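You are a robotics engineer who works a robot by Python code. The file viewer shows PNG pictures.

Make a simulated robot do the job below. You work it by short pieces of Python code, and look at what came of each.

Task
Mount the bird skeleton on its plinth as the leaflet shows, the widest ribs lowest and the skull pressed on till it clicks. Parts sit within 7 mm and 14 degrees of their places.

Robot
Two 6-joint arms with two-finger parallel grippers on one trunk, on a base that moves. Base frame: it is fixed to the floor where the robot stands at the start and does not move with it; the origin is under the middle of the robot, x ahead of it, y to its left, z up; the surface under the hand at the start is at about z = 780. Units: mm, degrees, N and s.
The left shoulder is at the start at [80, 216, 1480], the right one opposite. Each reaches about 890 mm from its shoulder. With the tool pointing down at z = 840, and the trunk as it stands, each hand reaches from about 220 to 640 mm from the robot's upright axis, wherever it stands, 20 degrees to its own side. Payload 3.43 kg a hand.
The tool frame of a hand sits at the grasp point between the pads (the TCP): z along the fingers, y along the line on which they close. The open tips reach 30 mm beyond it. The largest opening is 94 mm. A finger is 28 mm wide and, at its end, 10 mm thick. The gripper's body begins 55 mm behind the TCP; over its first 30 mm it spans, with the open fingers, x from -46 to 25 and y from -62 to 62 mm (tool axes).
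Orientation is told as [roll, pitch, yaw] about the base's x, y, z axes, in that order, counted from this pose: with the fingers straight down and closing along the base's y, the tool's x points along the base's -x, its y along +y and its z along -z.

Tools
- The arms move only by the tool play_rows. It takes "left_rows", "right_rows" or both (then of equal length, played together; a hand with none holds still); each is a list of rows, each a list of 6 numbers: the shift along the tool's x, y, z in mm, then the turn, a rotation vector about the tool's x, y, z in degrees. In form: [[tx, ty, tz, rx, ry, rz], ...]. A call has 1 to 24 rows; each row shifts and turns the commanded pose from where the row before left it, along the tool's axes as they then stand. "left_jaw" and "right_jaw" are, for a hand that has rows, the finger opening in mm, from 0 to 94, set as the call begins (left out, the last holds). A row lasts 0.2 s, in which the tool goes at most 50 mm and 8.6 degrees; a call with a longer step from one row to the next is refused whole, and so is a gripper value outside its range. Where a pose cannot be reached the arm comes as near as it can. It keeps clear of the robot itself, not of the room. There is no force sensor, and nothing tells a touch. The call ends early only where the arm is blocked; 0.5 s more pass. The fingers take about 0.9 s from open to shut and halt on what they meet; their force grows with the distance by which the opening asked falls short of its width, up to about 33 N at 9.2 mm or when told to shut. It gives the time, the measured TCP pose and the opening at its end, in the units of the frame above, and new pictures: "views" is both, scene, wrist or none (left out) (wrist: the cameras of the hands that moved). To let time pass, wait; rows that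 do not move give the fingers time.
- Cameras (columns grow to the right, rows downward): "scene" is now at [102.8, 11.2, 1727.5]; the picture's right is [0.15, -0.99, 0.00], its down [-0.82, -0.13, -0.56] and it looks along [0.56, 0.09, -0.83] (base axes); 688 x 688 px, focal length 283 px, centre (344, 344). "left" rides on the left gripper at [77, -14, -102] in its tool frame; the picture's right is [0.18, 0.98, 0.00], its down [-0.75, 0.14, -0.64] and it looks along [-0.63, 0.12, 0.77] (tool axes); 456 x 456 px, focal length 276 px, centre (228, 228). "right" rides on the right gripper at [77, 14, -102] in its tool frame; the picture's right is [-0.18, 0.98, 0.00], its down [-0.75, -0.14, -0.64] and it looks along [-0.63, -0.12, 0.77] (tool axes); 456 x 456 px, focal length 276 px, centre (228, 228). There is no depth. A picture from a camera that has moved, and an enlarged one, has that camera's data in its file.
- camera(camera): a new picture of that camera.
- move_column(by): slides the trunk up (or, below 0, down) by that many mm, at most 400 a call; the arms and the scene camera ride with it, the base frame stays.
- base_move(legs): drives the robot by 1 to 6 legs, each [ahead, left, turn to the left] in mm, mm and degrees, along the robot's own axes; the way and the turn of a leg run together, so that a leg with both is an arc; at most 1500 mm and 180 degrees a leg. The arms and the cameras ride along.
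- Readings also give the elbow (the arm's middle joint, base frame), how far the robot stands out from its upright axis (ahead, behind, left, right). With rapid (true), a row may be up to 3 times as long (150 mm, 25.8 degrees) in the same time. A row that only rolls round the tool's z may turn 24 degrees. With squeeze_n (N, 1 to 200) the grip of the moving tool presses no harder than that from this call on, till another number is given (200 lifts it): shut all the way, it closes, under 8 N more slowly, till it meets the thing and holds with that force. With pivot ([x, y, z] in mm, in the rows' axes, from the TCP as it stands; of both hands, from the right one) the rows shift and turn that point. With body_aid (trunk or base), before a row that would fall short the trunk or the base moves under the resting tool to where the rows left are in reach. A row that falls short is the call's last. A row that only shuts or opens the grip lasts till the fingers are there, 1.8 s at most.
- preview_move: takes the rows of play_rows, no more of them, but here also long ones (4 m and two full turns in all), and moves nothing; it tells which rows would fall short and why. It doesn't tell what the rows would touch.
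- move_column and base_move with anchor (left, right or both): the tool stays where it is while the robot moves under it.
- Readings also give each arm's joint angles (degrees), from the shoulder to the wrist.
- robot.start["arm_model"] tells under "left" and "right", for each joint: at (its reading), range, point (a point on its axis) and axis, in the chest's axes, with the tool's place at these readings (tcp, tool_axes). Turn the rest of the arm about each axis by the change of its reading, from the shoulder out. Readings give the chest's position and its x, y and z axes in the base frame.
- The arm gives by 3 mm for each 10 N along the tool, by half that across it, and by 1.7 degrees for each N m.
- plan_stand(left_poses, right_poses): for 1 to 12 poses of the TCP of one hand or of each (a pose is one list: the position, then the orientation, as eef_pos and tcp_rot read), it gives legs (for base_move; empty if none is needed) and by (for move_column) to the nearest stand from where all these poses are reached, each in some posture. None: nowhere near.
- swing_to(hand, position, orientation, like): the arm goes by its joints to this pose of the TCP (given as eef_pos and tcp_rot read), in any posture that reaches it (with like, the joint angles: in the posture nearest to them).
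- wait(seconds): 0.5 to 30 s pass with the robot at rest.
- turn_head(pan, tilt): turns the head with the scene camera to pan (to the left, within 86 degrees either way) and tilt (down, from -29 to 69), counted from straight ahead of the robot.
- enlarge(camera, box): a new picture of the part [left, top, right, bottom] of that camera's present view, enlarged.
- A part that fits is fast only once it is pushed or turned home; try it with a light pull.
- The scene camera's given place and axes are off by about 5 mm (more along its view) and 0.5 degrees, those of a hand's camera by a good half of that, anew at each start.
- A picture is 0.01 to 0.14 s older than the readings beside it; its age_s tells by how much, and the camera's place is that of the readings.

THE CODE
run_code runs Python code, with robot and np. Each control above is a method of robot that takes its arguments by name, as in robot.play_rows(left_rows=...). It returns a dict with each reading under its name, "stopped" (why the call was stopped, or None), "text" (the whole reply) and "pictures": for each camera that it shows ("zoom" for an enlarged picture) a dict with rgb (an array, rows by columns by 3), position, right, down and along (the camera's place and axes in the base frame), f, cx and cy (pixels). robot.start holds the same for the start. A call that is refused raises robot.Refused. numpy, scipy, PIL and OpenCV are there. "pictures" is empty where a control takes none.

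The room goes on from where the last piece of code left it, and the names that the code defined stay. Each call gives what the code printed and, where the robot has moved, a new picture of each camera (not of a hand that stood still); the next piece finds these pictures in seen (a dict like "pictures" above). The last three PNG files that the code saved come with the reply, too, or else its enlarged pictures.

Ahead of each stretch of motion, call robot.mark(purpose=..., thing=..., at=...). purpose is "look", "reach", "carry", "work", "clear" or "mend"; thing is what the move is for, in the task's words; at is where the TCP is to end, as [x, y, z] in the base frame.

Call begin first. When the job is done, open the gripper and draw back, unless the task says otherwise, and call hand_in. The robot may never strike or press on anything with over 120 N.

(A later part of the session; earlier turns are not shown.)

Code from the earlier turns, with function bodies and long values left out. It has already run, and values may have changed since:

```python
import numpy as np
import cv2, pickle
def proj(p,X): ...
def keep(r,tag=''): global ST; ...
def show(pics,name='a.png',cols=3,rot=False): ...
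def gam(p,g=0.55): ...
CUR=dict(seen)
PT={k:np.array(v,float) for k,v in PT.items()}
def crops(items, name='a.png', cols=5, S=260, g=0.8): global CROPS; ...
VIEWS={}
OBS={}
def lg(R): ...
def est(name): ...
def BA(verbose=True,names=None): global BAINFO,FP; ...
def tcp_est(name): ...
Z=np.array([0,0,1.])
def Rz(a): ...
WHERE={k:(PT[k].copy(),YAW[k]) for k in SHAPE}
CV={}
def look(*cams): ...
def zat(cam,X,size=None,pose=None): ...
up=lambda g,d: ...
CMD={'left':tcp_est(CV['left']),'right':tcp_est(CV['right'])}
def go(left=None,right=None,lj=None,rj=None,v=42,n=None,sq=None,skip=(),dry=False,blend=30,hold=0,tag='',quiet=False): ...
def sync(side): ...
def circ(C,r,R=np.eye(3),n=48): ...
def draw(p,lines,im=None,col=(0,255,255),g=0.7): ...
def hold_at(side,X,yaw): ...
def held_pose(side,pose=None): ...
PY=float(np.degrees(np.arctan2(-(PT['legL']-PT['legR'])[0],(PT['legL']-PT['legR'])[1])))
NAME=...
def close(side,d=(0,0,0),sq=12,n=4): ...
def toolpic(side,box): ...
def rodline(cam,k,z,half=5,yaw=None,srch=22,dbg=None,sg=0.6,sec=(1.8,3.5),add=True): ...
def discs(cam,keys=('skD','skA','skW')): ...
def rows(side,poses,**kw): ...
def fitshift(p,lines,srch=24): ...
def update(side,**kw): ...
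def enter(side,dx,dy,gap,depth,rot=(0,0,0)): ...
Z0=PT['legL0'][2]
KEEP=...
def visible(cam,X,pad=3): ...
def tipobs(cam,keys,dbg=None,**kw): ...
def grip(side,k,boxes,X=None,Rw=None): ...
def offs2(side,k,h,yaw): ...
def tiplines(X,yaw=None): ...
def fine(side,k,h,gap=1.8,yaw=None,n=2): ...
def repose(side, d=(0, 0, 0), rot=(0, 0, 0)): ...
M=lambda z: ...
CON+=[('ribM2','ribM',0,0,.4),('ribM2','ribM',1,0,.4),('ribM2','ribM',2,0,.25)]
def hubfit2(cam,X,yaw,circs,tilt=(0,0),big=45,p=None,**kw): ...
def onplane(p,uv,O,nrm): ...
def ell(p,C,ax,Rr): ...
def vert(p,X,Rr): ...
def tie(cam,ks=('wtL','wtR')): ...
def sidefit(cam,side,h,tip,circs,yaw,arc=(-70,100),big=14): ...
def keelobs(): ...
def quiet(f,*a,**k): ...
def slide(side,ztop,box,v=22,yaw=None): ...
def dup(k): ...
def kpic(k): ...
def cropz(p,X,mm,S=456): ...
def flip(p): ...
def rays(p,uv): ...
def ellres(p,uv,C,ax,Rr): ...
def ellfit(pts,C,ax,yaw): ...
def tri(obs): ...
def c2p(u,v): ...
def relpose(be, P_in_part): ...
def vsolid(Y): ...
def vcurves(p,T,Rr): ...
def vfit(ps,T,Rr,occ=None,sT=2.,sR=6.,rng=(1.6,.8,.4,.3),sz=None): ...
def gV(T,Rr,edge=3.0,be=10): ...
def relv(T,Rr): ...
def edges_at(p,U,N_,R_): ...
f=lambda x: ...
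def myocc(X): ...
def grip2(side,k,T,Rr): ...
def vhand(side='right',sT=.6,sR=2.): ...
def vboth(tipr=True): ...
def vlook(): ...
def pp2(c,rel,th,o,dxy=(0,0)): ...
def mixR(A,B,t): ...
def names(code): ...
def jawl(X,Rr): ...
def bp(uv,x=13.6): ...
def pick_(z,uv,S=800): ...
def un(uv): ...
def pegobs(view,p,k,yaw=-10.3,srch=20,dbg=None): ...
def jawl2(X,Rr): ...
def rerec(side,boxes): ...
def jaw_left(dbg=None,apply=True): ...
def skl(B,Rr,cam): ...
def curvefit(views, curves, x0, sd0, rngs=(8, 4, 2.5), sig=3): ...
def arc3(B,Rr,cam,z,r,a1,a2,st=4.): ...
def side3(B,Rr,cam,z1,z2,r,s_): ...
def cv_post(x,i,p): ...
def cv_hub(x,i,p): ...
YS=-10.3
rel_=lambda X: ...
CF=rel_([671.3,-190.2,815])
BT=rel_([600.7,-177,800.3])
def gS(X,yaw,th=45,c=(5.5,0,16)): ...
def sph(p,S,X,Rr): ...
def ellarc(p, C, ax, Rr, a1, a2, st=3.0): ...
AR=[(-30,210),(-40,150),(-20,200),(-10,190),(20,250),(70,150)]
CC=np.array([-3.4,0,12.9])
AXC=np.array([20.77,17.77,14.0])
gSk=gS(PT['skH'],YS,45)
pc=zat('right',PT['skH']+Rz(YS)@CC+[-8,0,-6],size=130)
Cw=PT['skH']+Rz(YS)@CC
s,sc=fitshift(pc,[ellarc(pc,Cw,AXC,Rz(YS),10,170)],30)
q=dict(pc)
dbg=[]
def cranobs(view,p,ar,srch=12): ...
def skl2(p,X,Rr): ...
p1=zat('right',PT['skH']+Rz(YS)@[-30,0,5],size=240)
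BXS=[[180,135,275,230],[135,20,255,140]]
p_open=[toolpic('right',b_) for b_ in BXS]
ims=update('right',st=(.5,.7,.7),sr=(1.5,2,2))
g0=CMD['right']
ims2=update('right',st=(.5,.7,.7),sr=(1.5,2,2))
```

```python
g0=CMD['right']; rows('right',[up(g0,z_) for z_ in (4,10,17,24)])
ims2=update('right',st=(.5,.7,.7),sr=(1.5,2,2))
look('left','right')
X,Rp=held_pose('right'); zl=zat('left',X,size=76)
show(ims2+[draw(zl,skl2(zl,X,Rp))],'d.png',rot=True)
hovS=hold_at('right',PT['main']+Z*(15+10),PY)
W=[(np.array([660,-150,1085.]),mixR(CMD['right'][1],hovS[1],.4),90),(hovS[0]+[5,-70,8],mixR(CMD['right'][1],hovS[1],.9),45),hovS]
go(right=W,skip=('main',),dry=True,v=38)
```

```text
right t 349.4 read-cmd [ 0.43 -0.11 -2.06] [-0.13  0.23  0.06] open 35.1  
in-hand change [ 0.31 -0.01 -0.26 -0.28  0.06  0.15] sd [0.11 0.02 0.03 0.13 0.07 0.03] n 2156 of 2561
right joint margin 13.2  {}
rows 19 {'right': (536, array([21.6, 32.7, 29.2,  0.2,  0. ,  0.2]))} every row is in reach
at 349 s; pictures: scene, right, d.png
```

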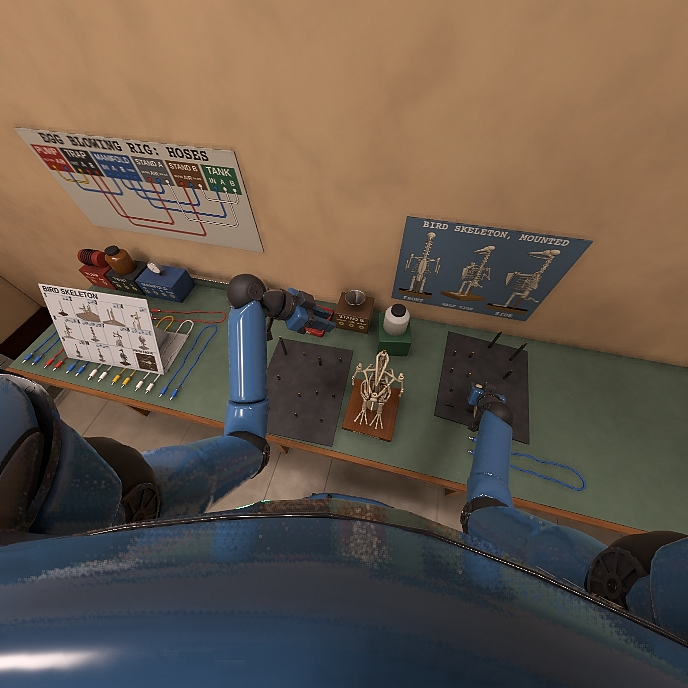

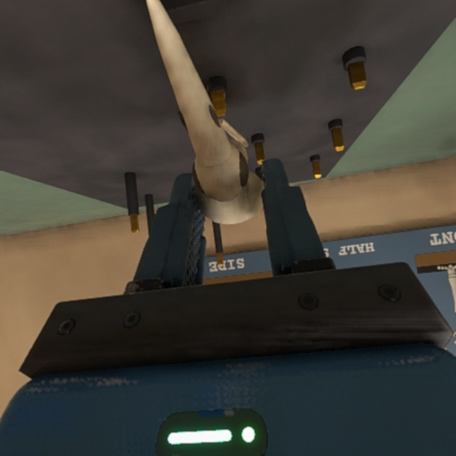

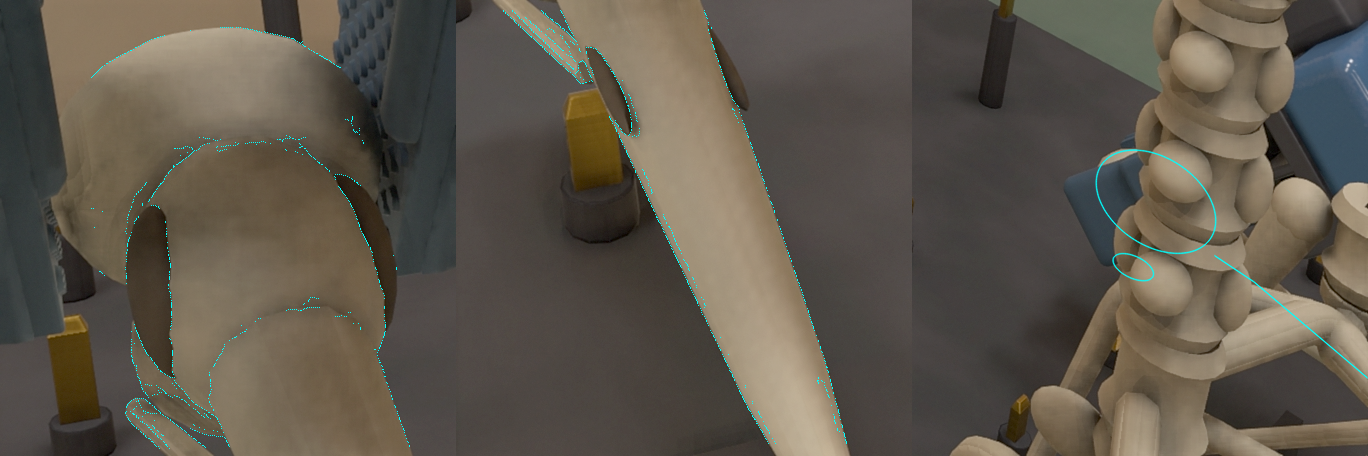

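```python
go(right=W,skip=('main',),v=38)
look('right','left','scene'); dbg=[]
tipobs('left',['main'],dbg); rodline('left','main',1122,dbg=dbg,half=3); tie('left'); tie('right'); discs('scene')
crops(dbg,'b.png',S=260)
ims=update('right',st=(.5,.7,.7),sr=(1.5,2,2))
zl=zat('left',PT['main']+Z*14+Rz(PY)@[-10,0,0],size=120); zr=zat('right',PT['main']-Z*10,size=200)
show([cv2.resize(gam(zl,.7),(750,750)),cv2.resize(gam(zr,.7),(750,750))],'d.png',rot=True)
```

```text
right joint margin 13.2  {}
right t 353.5 read-cmd [-0.15  1.97 -1.81] [-0.25 -0.    0.05] open 35.1 chest z 1505.0
coarse [-0.8   0.41] 1.62
hubfit shift [-0.08  0.04  0.  ] roll,pitch [2.06 0.61] sd [0.43 0.17] circles [(0, np.float64(6.45)), (np.float64(-3.01), np.float64(7.84)), (np.float64(-13.0), np.float64(7.85))]
discs ['skD', 'skA', 'skW']
in-hand change [ 0.46 -0.02 -0.35 -0.23 -0.02  0.18] sd [0.12 0.02 0.04 0.14 0.08 0.03] n 2088 of 2561
at 353 s; pictures: scene, right, b.png, d.png
```

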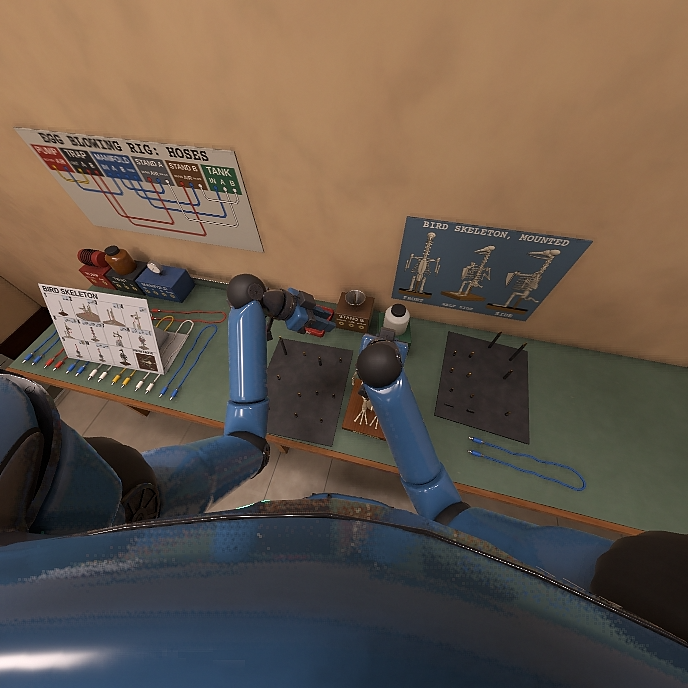

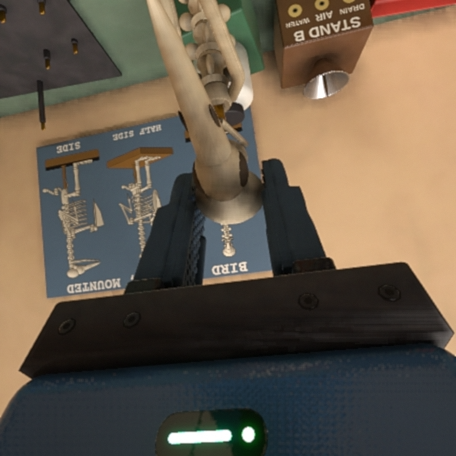

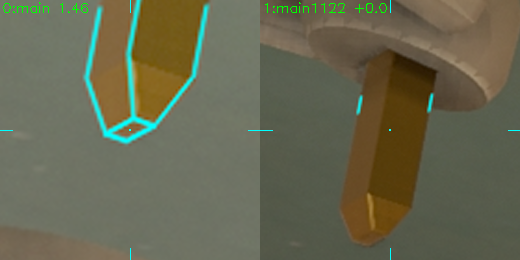

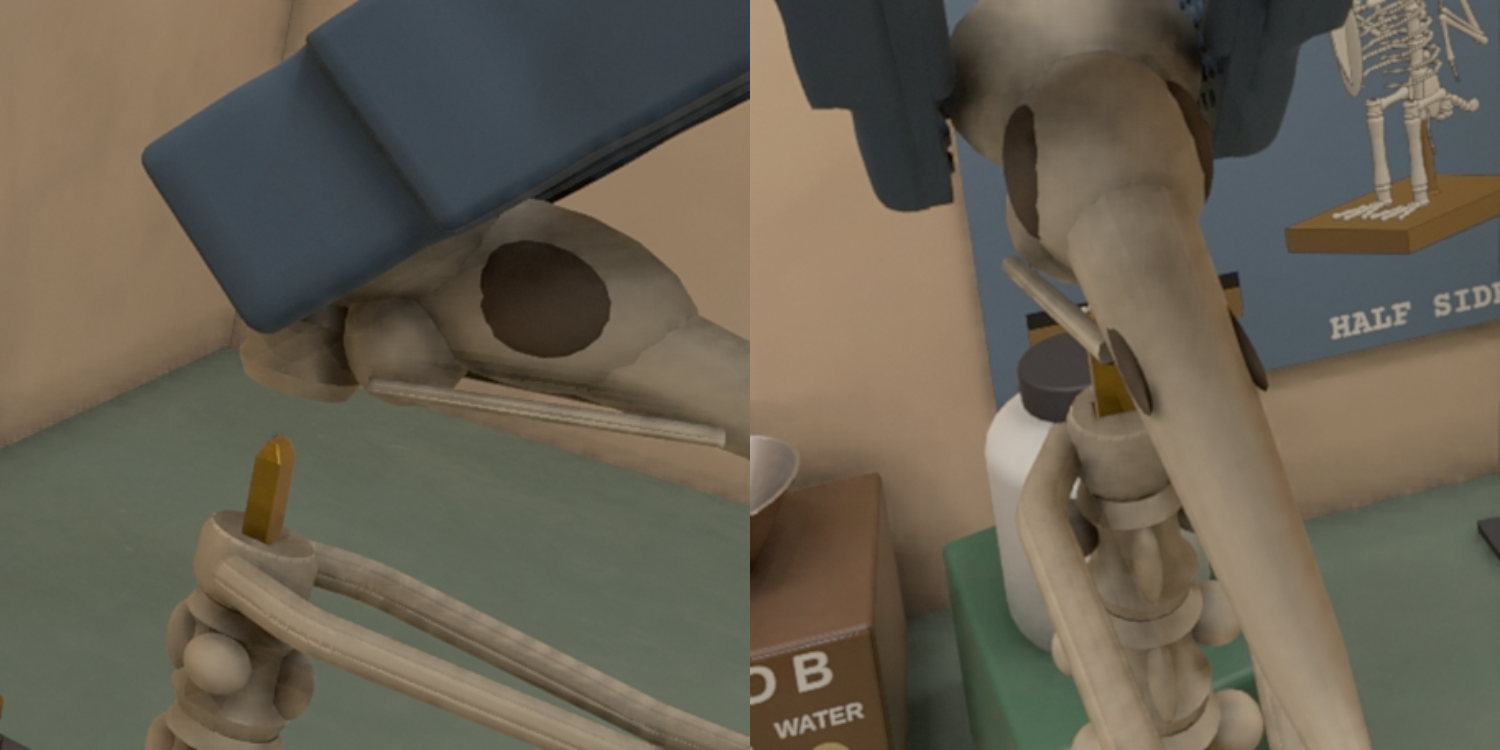

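```python
def shiftfit(p,L,rngs=(18,5,3),sig=3,x0=(0,0)):
    # 2D picture shift that lays the 3D polylines L on edges
    s0,sc=fitshift(p,L,rngs[0]); X0_=L[0].mean(0); ray_=X0_-p['position']; ray_/=np.linalg.norm(ray_); e1=np.cross(ray_,Z); e1/=np.linalg.norm(e1); e2=np.cross(e1,ray_); u=proj(p,X0_); J=np.c_[proj(p,X0_+e1)-u,proj(p,X0_+e2)-u]
    x,sd,out=curvefit([p],lambda x,i,p:[l+x[0]*e1+x[1]*e2 for l in L],np.linalg.solve(J,s0),[1,1],rngs=rngs[1:],sig=sig); return J@x,x[0]*e1+x[1]*e2,sd,out[0]
def rod_right(dbg,z1=1117,z2=1122.5):
    X=M(1118); p=zat('right',X); zz=np.linspace(z1,z2,14); Rb_=Rz(PY)
    L=[np.array([M(z)+Rb_@[a_,3.4,0] for z in zz]) for a_ in (1.7,-1.7)][1:]
    L+=[np.array([M(Z0+310.5)+Rb_@[-2.1,y_,0] for y_ in np.linspace(3,-1,10)])]
    L+=[arc3(M(Z0+297.5),Rb_,p['position'],0,8.4,-55,25),arc3(M(Z0+310.5),Rb_,p['position'],0,7.05,-130,-60)]
    s,dX,sd,o=shiftfit(p,L); u=proj(p,X)+s; nm=f"main@{CV['right']}_1118"; PT[nm]=X.copy(); CON.extend([(nm,'main',0,0,.02),(nm,'main',1,0,.02),(nm,'main',2,1118-PT['main'][2],.3)]); OBS[CV['right'],nm]=np.r_[(u[0]-p['cx'])/p['f'],(u[1]-p['cy'])/p['f'],0.8]
    print('rod in right view',s,dX); dbg.append(('rod',o,proj(p,X-Z*6)+s,170))
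def hub_left(dbg,a1=-85):
    X,Rp=held_pose('right'); B=X-Rp[:,2]*15; p=zat('left',B); c_=p['position']
    L=[arc3(B,Rp,c_,0,6.9,-45,70),arc3(B,Rp,c_,3.15,8.5,-10,110)]
    L=[arc3(B,Rp,c_,0,6.9,-50,60),arc3(B,Rp,c_,3.15,8.5,45,110)]
    s,dX,sd,o=shiftfit(p,L); cr=est(CV['right'])[0]; rr=(B-cr)/np.linalg.norm(B-cr); J=np.array([proj(p,B+v_)-proj(p,B) for v_ in (Rz(PY)[:,0],Z)]).T; ab=np.linalg.solve(J,s)
    print('hub in left view: px',s,'-> dx,dz',ab.round(2)); dbg.append(('hub',dict(o,rgb=draw(p,tiplines(PT['main']),o['rgb'],(0,255,0))),proj(p,B-Z*2),110)); return ab
dbg=[]; rod_right(dbg); BA(False); sync('right'); print('offs',offs2('right','main',15,PY)); ab=hub_left(dbg)
crops(dbg,'d.png',S=650,g=1)
```

```text
rod in right view [12.22  0.26] [0.31 1.04 0.15]
rms [0.8, 0.89, 0.54, 0.61, 0.8, 0.36] bad [(('l117', 'wtR'), [-3.9, -0.4]), (('s117', 'wtR'), [-1.2, 2.6]), (('l118', 'wtR'), [-3.8, -2.3]), (('l119', 'wtR'), [-3.8, -1.2]), (('l157', 'wtL'), [-3.1, -1.4]), (('r164', 'pgL'), [0.3, -2.6]), (('r165', 'skC'), [-1.2, -4.6])]
sync right [-0.88  1.12 -2.64] [-0.31 -0.04 -0.01]
offs (array([-0.8 ,  0.76,  7.25]), array([-0.26, -0.16,  0.02]))
hub in left view: px [-6.77  8.35] -> dx,dz [-0.72  1.56]
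at 353 s; pictures: d.png
```

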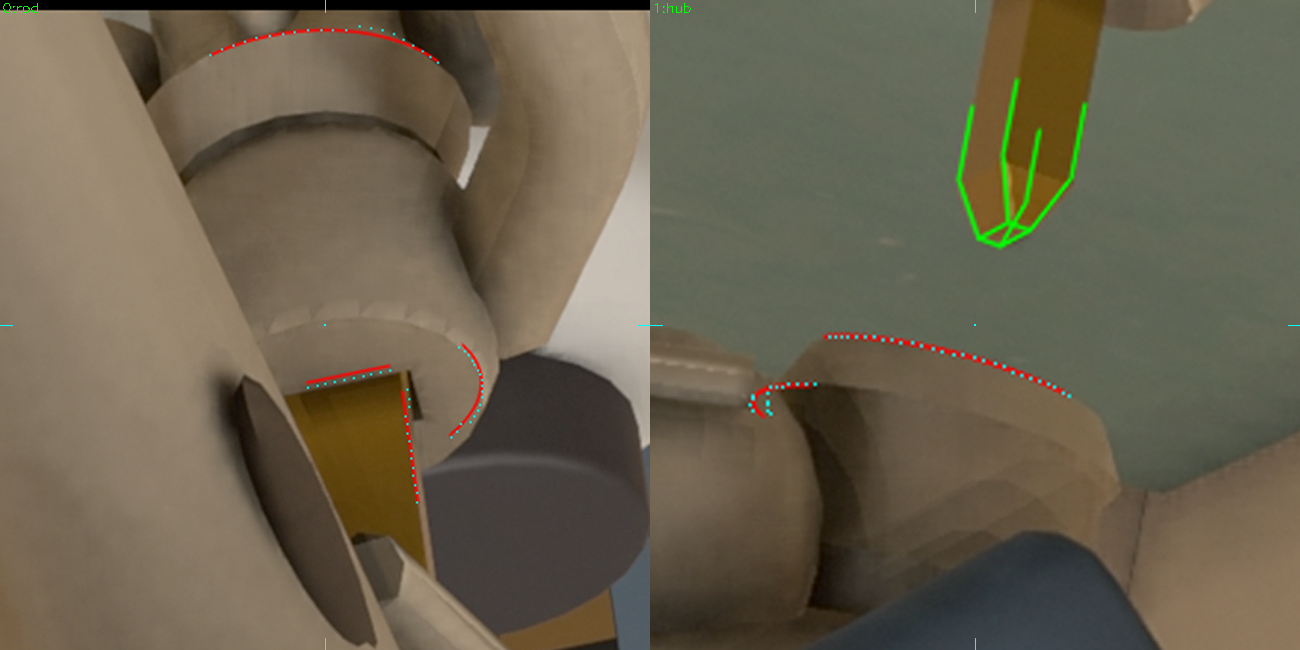

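```python
def hub_left(dbg):
    X,Rp=held_pose('right'); B=X-Rp[:,2]*15; p=zat('left',B); c_=p['position']
    def ch(s_,a_): 
        return np.linspace(arc3(B,Rp,c_,0.4,7.1,a_,a_)[0],arc3(B,Rp,c_,2.8,8.3,a_,a_)[0],10)
    L=[arc3(B,Rp,c_,0,6.9,-76,60),arc3(B,Rp,c_,3.15,8.5,-70,50),ch(1,-80),ch(1,80)]
    s,dX,sd,o=shiftfit(p,L); J=np.array([proj(p,B+v_)-proj(p,B) for v_ in (Rz(PY)[:,0],Z)]).T; ab=np.linalg.solve(J,s); Jy=np.linalg.solve(J,proj(p,B+Rz(PY)[:,1])-proj(p,B))
    print('hub in left view: px',s,'-> dx,dz',ab.round(2),'(1 mm in y reads as',Jy.round(2),')'); dbg.append(('hub',dict(o,rgb=draw(p,tiplines(PT['main']),o['rgb'],(0,255,0),g=1)),proj(p,B-Z*2),110)); return ab
dbg=[]; ab=hub_left(dbg); X,Rp=held_pose('right'); pp_=zat('left',X-Z*15); dbg.append(('raw',dict(pp_,rgb=gam(pp_,.6)),dbg[0][2],110))
crops(dbg,'d.png',S=650,g=1)
```

```text
hub in left view: px [-4.3   8.82] -> dx,dz [-0.37  1.51] (1 mm in y reads as [ 0.28 -0.26] )
at 353 s; pictures: d.png
```

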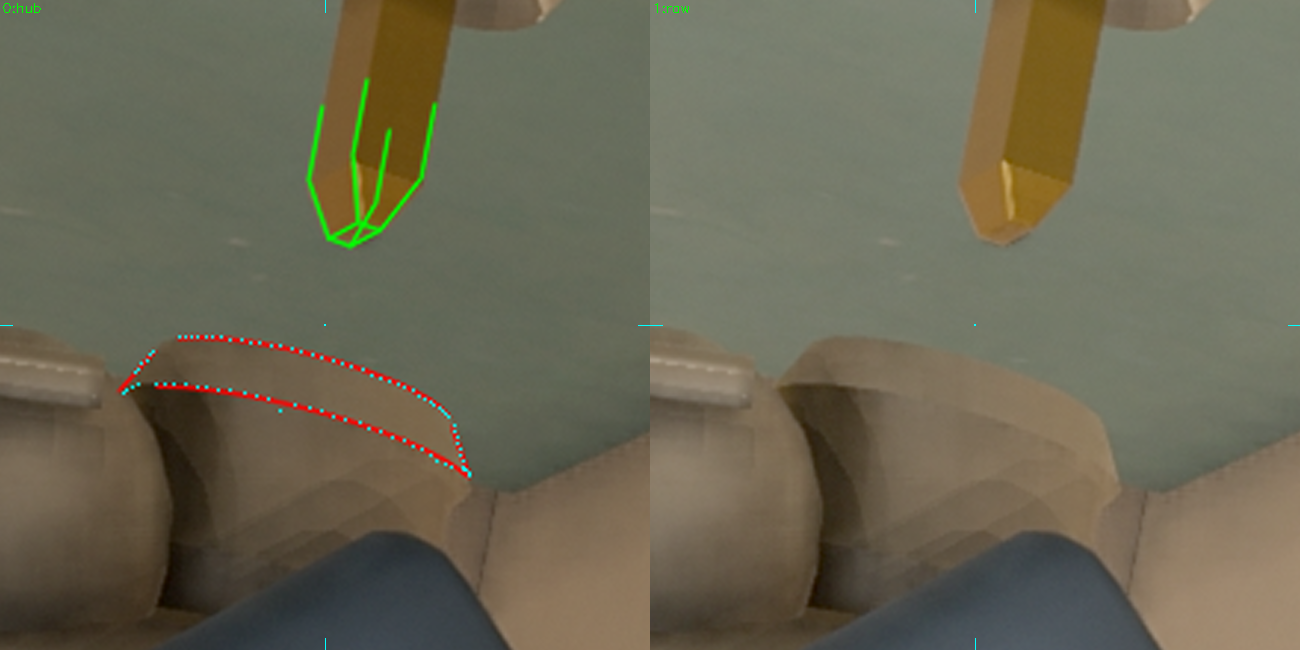

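```python
repose('right',d=[ab[0],0,ab[1]]); print(offs2('right','main',15,PY))
fine('right','main',15,gap=2.6,n=3)
look('right','left'); dbg=[]
rodline('left','main',1122,half=3); tie('left')
rod_right(dbg,1117,1121.5); BA(False); sync('right'); print('offs',offs2('right','main',15,PY)); ab=hub_left(dbg)
crops(dbg,'d.png',S=650,g=1)
```

```text
(array([-1.63,  0.84,  9.11]), array([-0.02, -0.14, -0.16]))
right t 354.3 read-cmd [ 1.22 -1.04 -0.99] [0.01 0.31 0.22] open 35.1  
coarse [-0.72  0.48] 1.6
hubfit shift [-0.09  0.03 -0.01] roll,pitch [2.09 0.62] sd [0.43 0.17] circles [(0, np.float64(6.45)), (np.float64(-3.01), np.float64(7.84)), (np.float64(-13.0), np.float64(7.85))]
rod in right view [-1.16 -8.26] [-0.3   0.06 -0.61]
rms [0.8, 0.89, 0.54, 0.61, 0.81, 0.36] bad [(('l117', 'wtR'), [-4.0, -0.4]), (('s117', 'wtR'), [-1.3, 2.6]), (('l118', 'wtR'), [-3.9, -2.3]), (('l119', 'wtR'), [-3.9, -1.2]), (('l157', 'wtL'), [-3.1, -1.4]), (('r164', 'pgL'), [0.3, -2.6]), (('r165', 'skC'), [-1.2, -4.6])]
sync right [ 1.11 -0.07 -1.28] [-0.02  0.28  0.19]
offs (array([0.91, 0.08, 1.28]), array([-0.05,  0.27,  0.19]))
hub in left view: px [2.18 2.02] -> dx,dz [0.36 0.19] (1 mm in y reads as [ 0.28 -0.29] )
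at 354 s; pictures: scene, right, d.png
```

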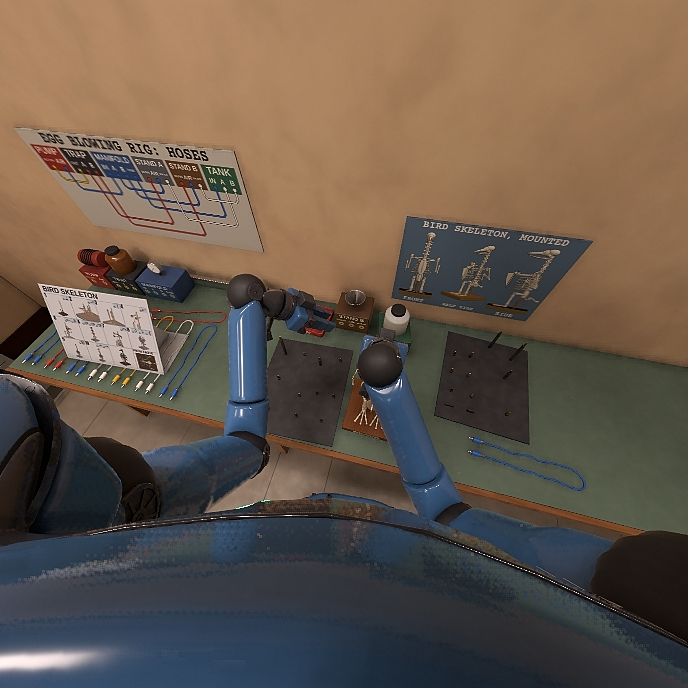

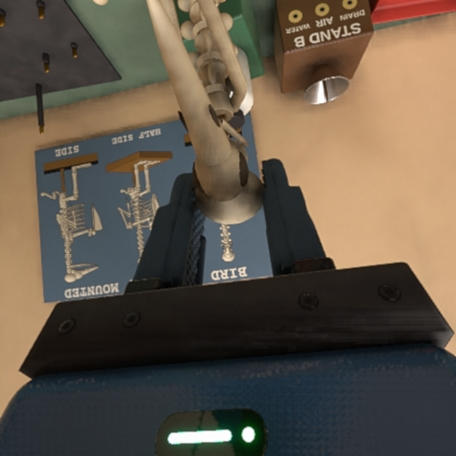

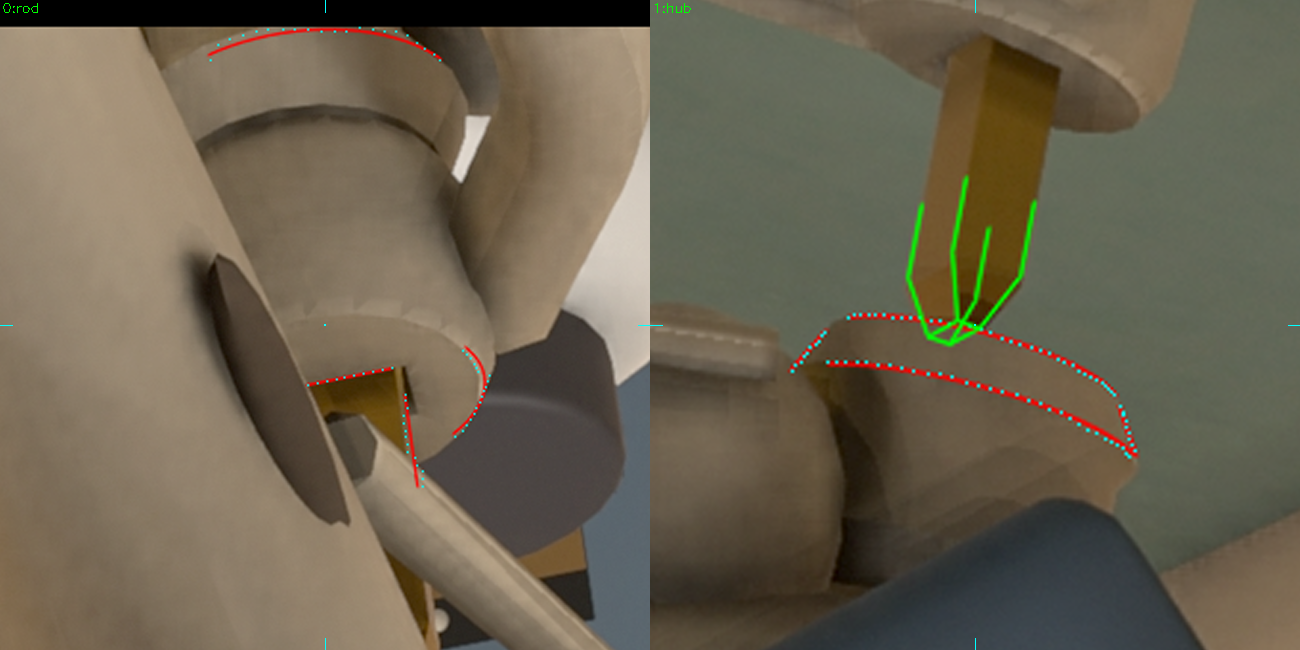

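```python
repose('right',d=[ab[0],0,ab[1]])
enter('right',-1.1,-0.05,1.45,7)
look('right','left'); dbg=[]
tie('left'); rodline('left','main',1118.5,half=1.5)
BA(False); sync('right'); ims=update('right',st=(.5,.7,.7),sr=(1.5,2,2)); print('offs',offs2('right','main',15,PY)); ab=hub_left(dbg)
crops(dbg,'b.png',S=500,g=1)
zl=zat('left',PT['main']+Rz(PY)@[-10,0,0],size=110); zr=zat('right',PT['main']-Z*10,size=170)
show([cv2.resize(gam(zl,.7),(700,700)),cv2.resize(gam(zr,.7),(700,700))],'d.png',rot=True)
```

```text
right t 355.6 read-cmd [-0.6   0.54  1.54] [0.03 0.03 0.04] open 35.1  
coarse [-0.77  0.43] 1.62
hubfit shift [-0.07  0.03  0.  ] roll,pitch [2.11 0.61] sd [0.43 0.17] circles [(0, np.float64(6.45)), (np.float64(-3.0), np.float64(7.84)), (np.float64(-13.0), np.float64(7.84))]
rms [0.8, 0.89, 0.54, 0.6, 0.81, 0.36] bad [(('l117', 'wtR'), [-4.1, -0.4]), (('s117', 'wtR'), [-1.3, 2.6]), (('l118', 'wtR'), [-4.0, -2.3]), (('l119', 'wtR'), [-4.0, -1.2]), (('l157', 'wtL'), [-3.1, -1.4]), (('r164', 'pgL'), [0.3, -2.6]), (('r165', 'skC'), [-1.2, -4.6])]
sync right [0.41 0.41 1.24] [ 0.06 -0.    0.01]
in-hand change [ 0.49 -0.02 -0.37 -0.2  -0.03  0.19] sd [0.12 0.02 0.04 0.14 0.08 0.03] n 2079 of 2561
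offs (array([ 1.01,  0.46, -6.11]), array([-0.19,  0.24,  0.39]))
hub in left view: px [-5.47 -2.9 ] -> dx,dz [-0.84 -0.14] (1 mm in y reads as [ 0.28 -0.32] )
at 356 s; pictures: scene, right, b.png, d.png
```

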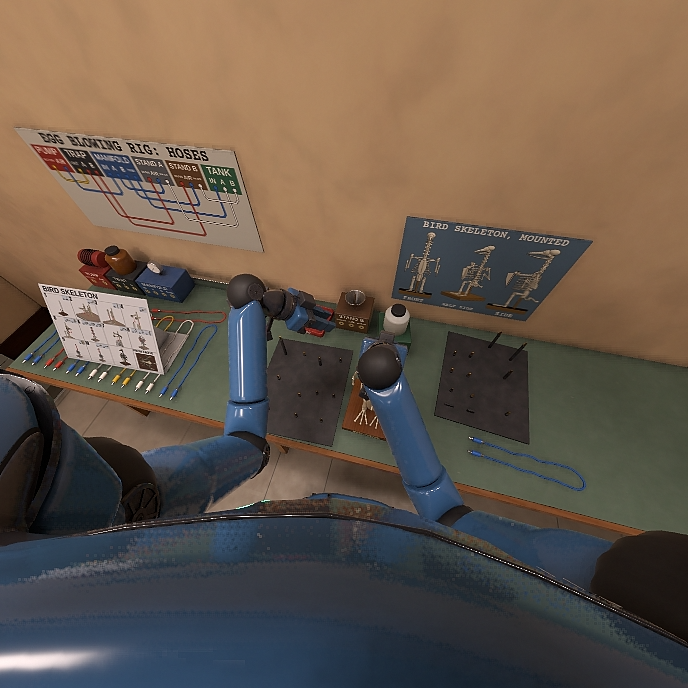

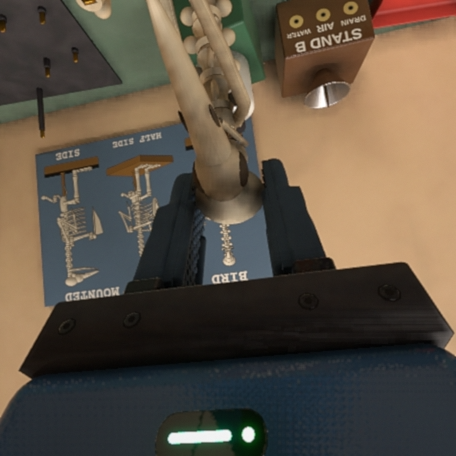

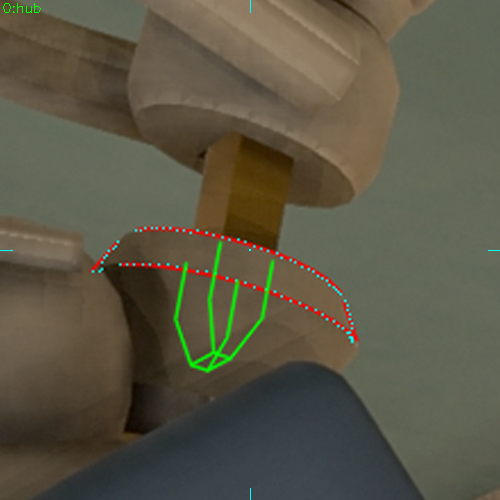

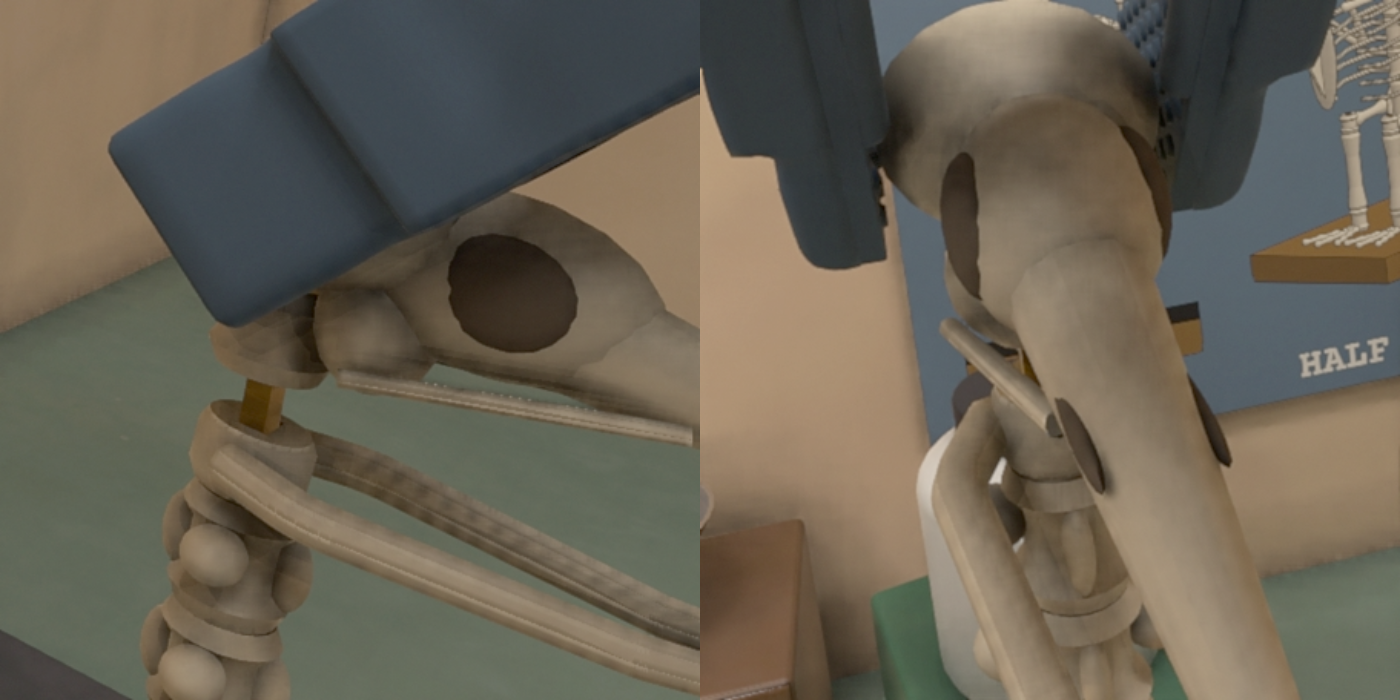

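```python
CMD['right']=(CMD['right'][0]+Rz(PY)@[ab[0],0,ab[1]],CMD['right'][1]); print(offs2('right','main',15,PY))
pressed0=np.array(ST['right_eef_pos']); g0=CMD['right']; gP0=g0
robot.mark(purpose='work',thing=NAME['skull'],at=(g0[0]-Z*8.6).round(1).tolist())
rows('right',[(g0[0]+Rz(PY)@[0,-.15,-z_],g0[1]) for z_ in (1.5,4,6.5,8.5,9.6)],right_jaw=0,squeeze_n=30)
def sk_state(name='d.png'):
    look('right','left'); dbg=[]; tie('left')
    BA(False); e_=tcp_est(CV['right']); ims=update('right',st=(.5,.7,1.),sr=(1.5,2,2))
    sv=CMD['right']; CMD['right']=e_; o_=offs2('right','main',15,PY); ab=hub_left(dbg); CMD['right']=sv
    print('hub bottom above jaw top',round(o_[0][2]+ab[1]+PT['main'][2]-Z0-310.5,2),'x',round(o_[0][0]+ab[0],2),'tilt',o_[1],'reading moved',np.array(ST['right_eef_pos'])-pressed0,'commanded',CMD['right'][0]-gP0[0])
    zl=zat('left',M(Z0+310),size=76); zr=zat('right',M(Z0+312),size=150)
    show([cv2.resize(gam(zl,.6),(700,700)),cv2.resize(gam(zr,.7),(700,700))],name,rot=True); crops(dbg,'b.png',S=400,g=1); return zl
zl1=sk_state()
```

```text
(array([ 0.17,  0.46, -6.25]), array([-0.19,  0.24,  0.39]))
right t 357.5 read-cmd [ 1.05 -1.03  2.34] [-0.06 -0.17 -0.08] open 34.5  
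coarse [0.72 0.67] 1.61
hubfit shift [-0.03  0.04  0.01] roll,pitch [1.87 0.71] sd [0.43 0.17] circles [(0, np.float64(6.45)), (np.float64(-3.0), np.float64(7.84)), (np.float64(-13.0), np.float64(7.82))]
rms [0.8, 0.89, 0.54, 0.6, 0.81, 0.36] bad [(('l117', 'wtR'), [-4.1, -0.4]), (('s117', 'wtR'), [-1.3, 2.6]), (('l118', 'wtR'), [-4.0, -2.3]), (('l119', 'wtR'), [-4.0, -1.2]), (('l157', 'wtL'), [-3.1, -1.4]), (('r164', 'pgL'), [0.3, -2.6]), (('r165', 'skC'), [-1.2, -4.6])]
in-hand change [ 0.33 -0.04 -0.29 -0.37  0.23  0.16] sd [0.12 0.02 0.04 0.14 0.08 0.03] n 2063 of 2561
hub in left view: px [-2.02 -5.65] -> dx,dz [-0.43 -0.74] (1 mm in y reads as [ 0.28 -0.34] )
hub bottom above jaw top 1.01 x 0.47 tilt [-0.35  0.34  0.31] reading moved [ 1.2 -1.2 -7.7] commanded [-0.02 -0.15 -9.6 ]
at 358 s; pictures: scene, right, d.png, b.png
```

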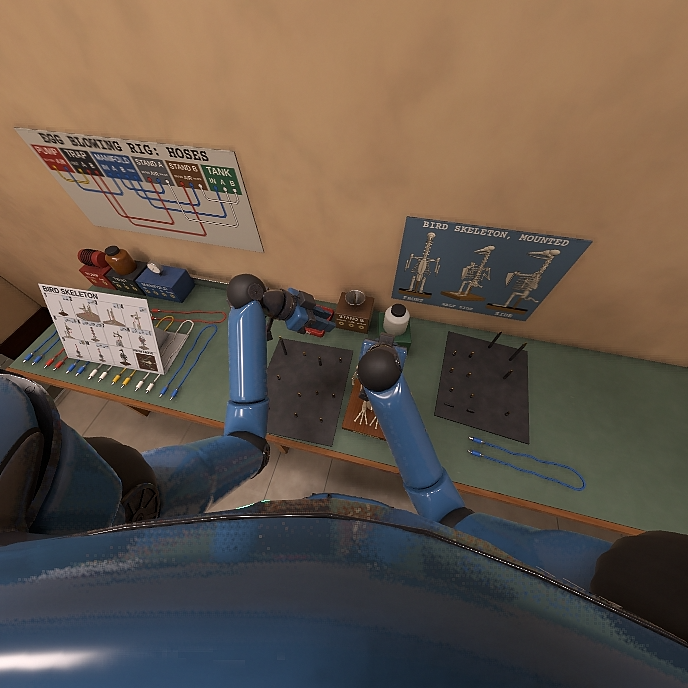

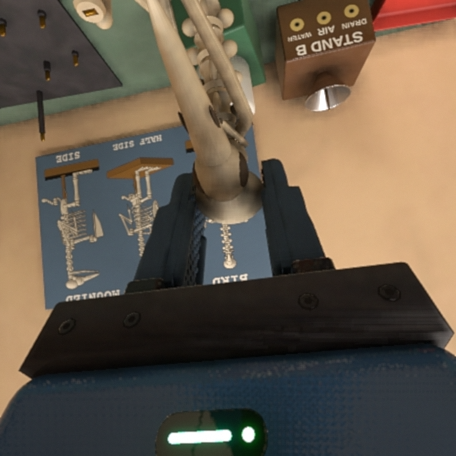

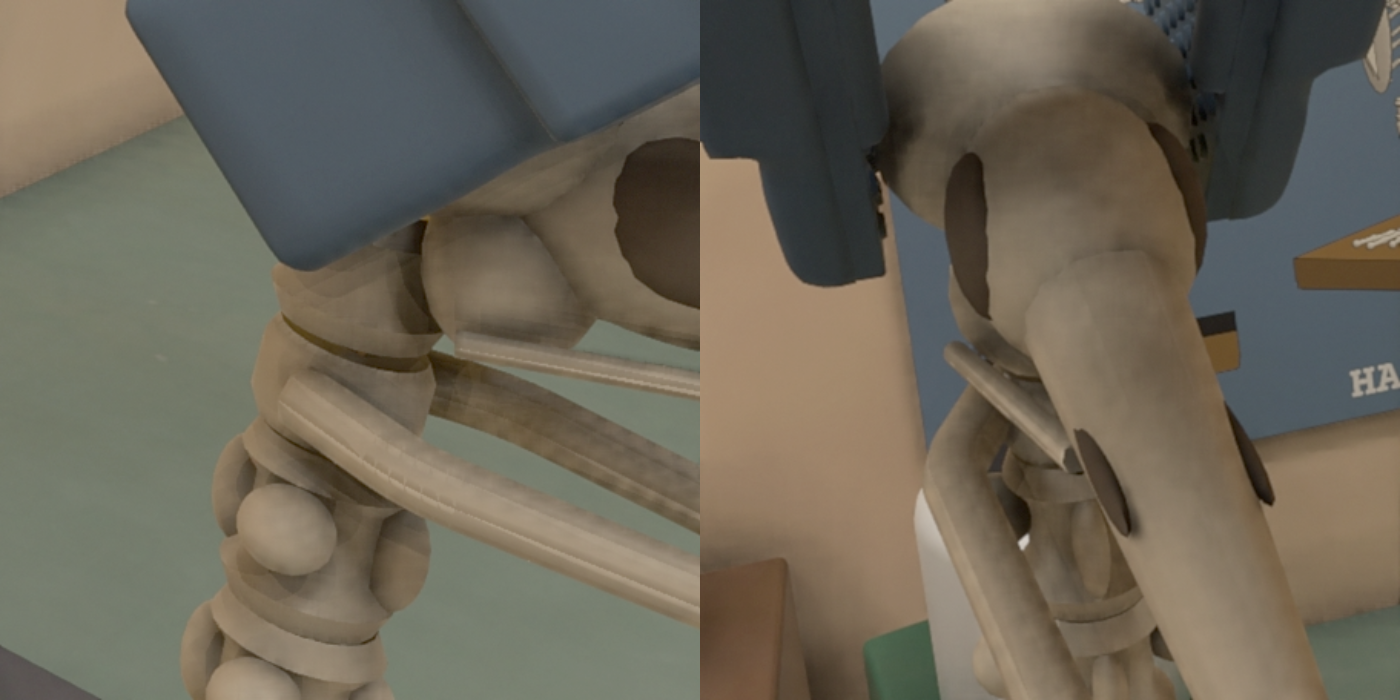

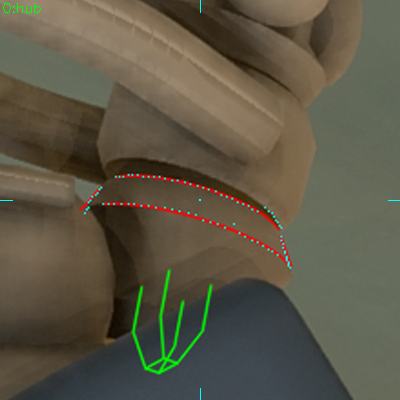

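```python
for k in [k for k in OBS if k[1]=='wtR' and k[0][0]=='l'][-6:]: print(k,(OBS[k][:2]*1660).round(1),VIEWS[k[0]]['tp'])
print(ST['left_eef_pos'],ST['chest position'])
show([zl1],'c.png')
```

```text
('l163', 'wtR') [-850.2 -928.9] [ 661.   317.9 1188.1]
('l164', 'wtR') [-851.9 -928.6] [ 661.4  317.9 1187.9]
('l167', 'wtR') [-851.6 -928.7] [ 661.3  318.1 1187.9]
('l168', 'wtR') [-852.2 -928.7] [ 661.3  318.  1187.9]
('l169', 'wtR') [-851.2 -928.9] [ 661.2  317.9 1188. ]
('l170', 'wtR') [-848.8 -929.4] [ 662.2  317.3 1187.9]
[662.2, 317.3, 1187.9] [128.0, 182.3, 1505.3]
at 358 s; pictures: c.png
```

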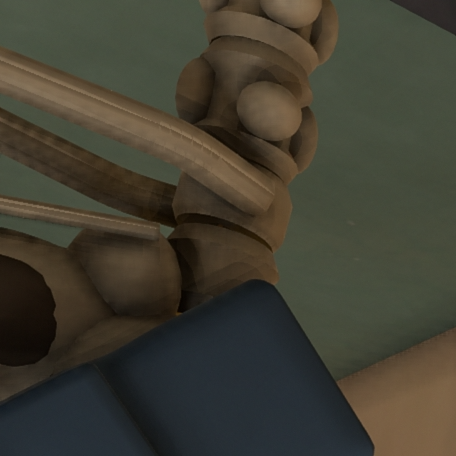

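```python
g0=CMD['right']
rows('right',[(g0[0]+Rz(PY)@[0,0,-z_],g0[1]) for z_ in (1.2,2.5,3.5)])
zl2=sk_state()
```

```text
right t 358.4 read-cmd [ 0.85 -1.03  5.74] [-0.01 -0.88  0.06] open 34.5  
coarse [0.11 0.34] 1.64
hubfit shift [-0.06  0.01  0.02] roll,pitch [1.92 0.59] sd [0.43 0.19] circles [(0, np.float64(6.45)), (np.float64(-3.0), np.float64(7.83)), (np.float64(-12.99), np.float64(7.85))]
rms [0.8, 0.89, 0.54, 0.59, 0.81, 0.36] bad [(('l117', 'wtR'), [-4.1, -0.4]), (('s117', 'wtR'), [-1.3, 2.6]), (('l118', 'wtR'), [-4.0, -2.3]), (('l119', 'wtR'), [-3.9, -1.3]), (('l157', 'wtL'), [-3.1, -1.4]), (('r164', 'pgL'), [0.3, -2.6]), (('r165', 'skC'), [-1.2, -4.6])]
in-hand change [ 0.19 -0.05 -0.24 -0.65  0.77  0.14] sd [0.13 0.02 0.04 0.15 0.09 0.04] n 2069 of 2561
hub in left view: px [-4.28 -5.83] -> dx,dz [-0.76 -0.64] (1 mm in y reads as [ 0.28 -0.34] )
hub bottom above jaw top 1.31 x 0.36 tilt [-0.57  0.19  0.34] reading moved [ 1.  -1.2 -7.8] commanded [ -0.02  -0.15 -13.1 ]
at 358 s; pictures: scene, d.png, b.png
```

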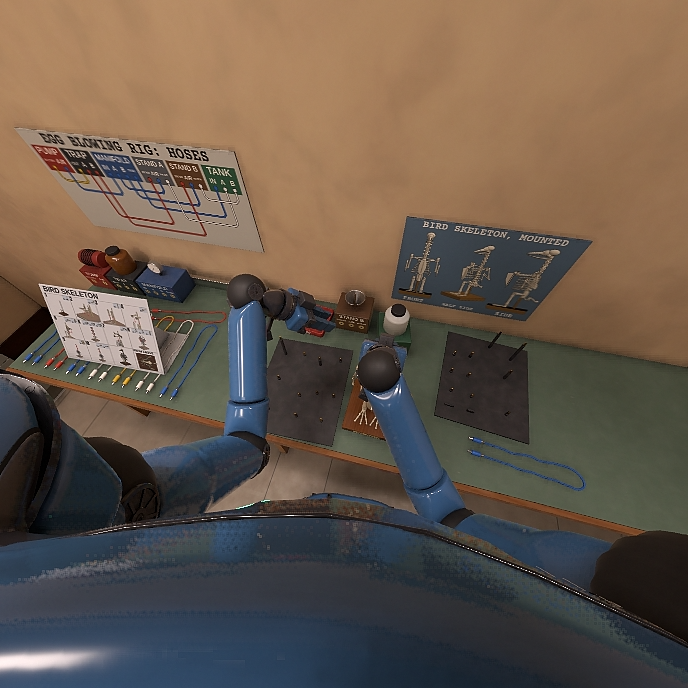

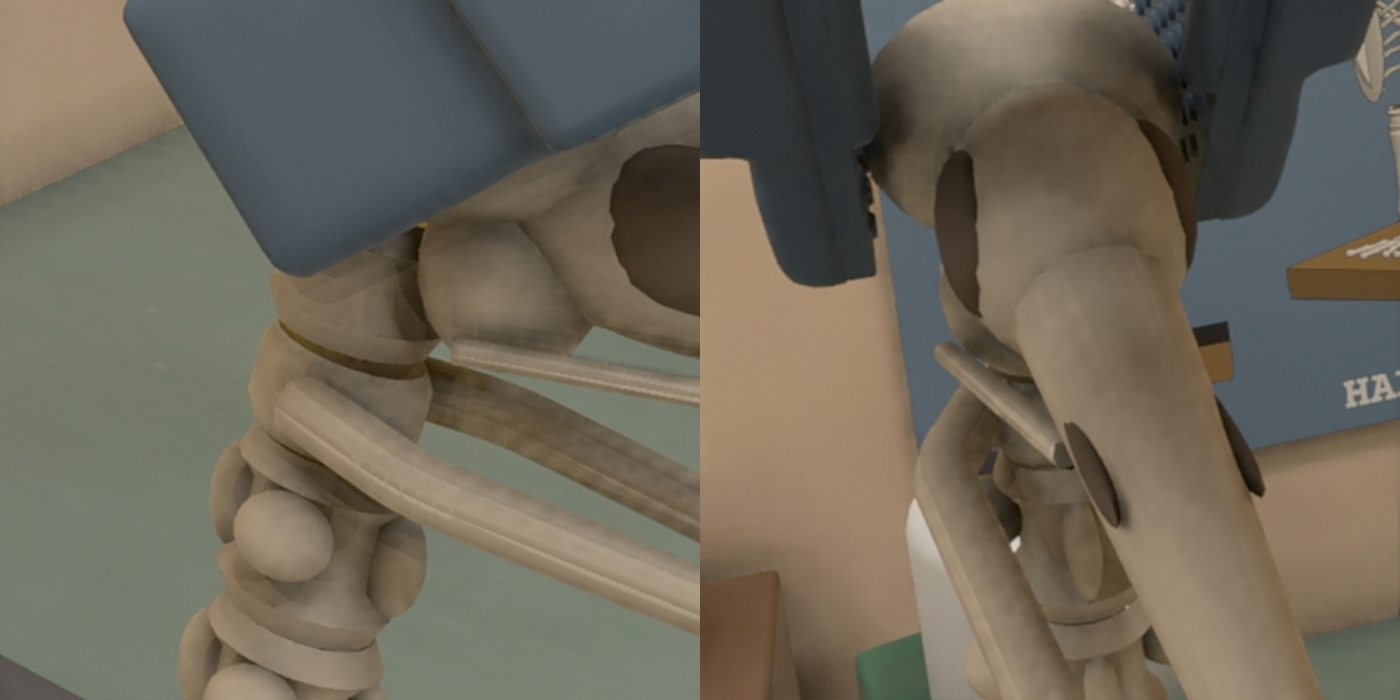

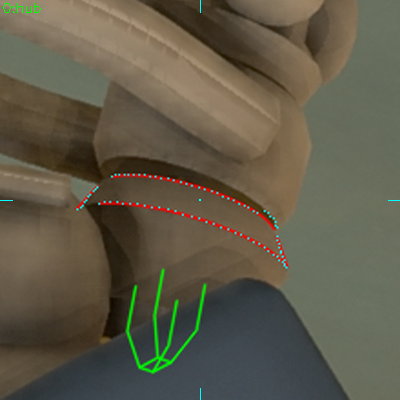

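```python
g0=CMD['right']
rows('right',[(g0[0]+Z*z_,g0[1]) for z_ in (2.6,5.0)])
zl3=sk_state('c.png')
g0=CMD['right']
rows('right',[(g0[0]+Z*z_,g0[1]) for z_ in (0,1.2,2.6)],right_jaw=0,squeeze_n=5)
zl4=sk_state()
```

```text
right t 359.0 read-cmd [ 1.25 -1.13  0.84] [ 0.06 -0.38  0.06] open 34.5  
coarse [0.46 0.13] 1.6
hubfit shift [-0.12  0.03  0.02] roll,pitch [2.25 0.7 ] sd [0.43 0.17] circles [(0, np.float64(6.46)), (np.float64(-3.01), np.float64(7.85)), (np.float64(-13.02), np.float64(7.85))]
rms [0.8, 0.89, 0.54, 0.59, 0.81, 0.36] bad [(('l117', 'wtR'), [-4.1, -0.4]), (('s117', 'wtR'), [-1.3, 2.6]), (('l118', 'wtR'), [-4.0, -2.3]), (('l119', 'wtR'), [-3.9, -1.3]), (('l157', 'wtL'), [-3.1, -1.4]), (('r164', 'pgL'), [0.3, -2.6]), (('r165', 'skC'), [-1.2, -4.6])]
in-hand change [ 0.05 -0.08 -0.19 -0.78  1.27  0.09] sd [0.14 0.03 0.04 0.16 0.09 0.04] n 2009 of 2561
hub in left view: px [ 0.12 -2.69] -> dx,dz [-0.05 -0.41] (1 mm in y reads as [ 0.28 -0.34] )
hub bottom above jaw top 1.67 x 0.25 tilt [-0.66  1.15  0.28] reading moved [ 1.4 -1.3 -7.7] commanded [-0.02 -0.15 -8.1 ]
right t 359.9 read-cmd [ 1.45 -1.13 -1.66] [-0.02  0.13  0.02] open 34.9  
coarse [0.94 0.34] 1.59
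hubfit shift [-0.11  0.    0.04] roll,pitch [2.23 0.69] sd [0.44 0.18] circles [(0, np.float64(6.46)), (np.float64(-3.02), np.float64(7.85)), (np.float64(-13.02), np.float64(7.85))]
rms [0.8, 0.89, 0.54, 0.59, 0.81, 0.36] bad [(('l117', 'wtR'), [-4.1, -0.4]), (('s117', 'wtR'), [-1.3, 2.6]), (('l118', 'wtR'), [-4.0, -2.3]), (('l119', 'wtR'), [-4.0, -1.2]), (('l157', 'wtL'), [-3.1, -1.4]), (('r164', 'pgL'), [0.3, -2.6]), (('r165', 'skC'), [-1.2, -4.6])]
in-hand change [ 0.19 -0.05 -0.2  -0.69  0.83  0.14] sd [0.14 0.03 0.04 0.15 0.09 0.04] n 2071 of 2561
hub in left view: px [-0.51 -0.07] -> dx,dz [-0.07  0.02] (1 mm in y reads as [ 0.28 -0.34] )
hub bottom above jaw top 1.6 x 0.24 tilt [-0.72  1.21  0.32] reading moved [ 1.6 -1.3 -7.6] commanded [-0.02 -0.15 -5.5 ]
at 360 s; pictures: scene, c.png, d.png, b.png
```

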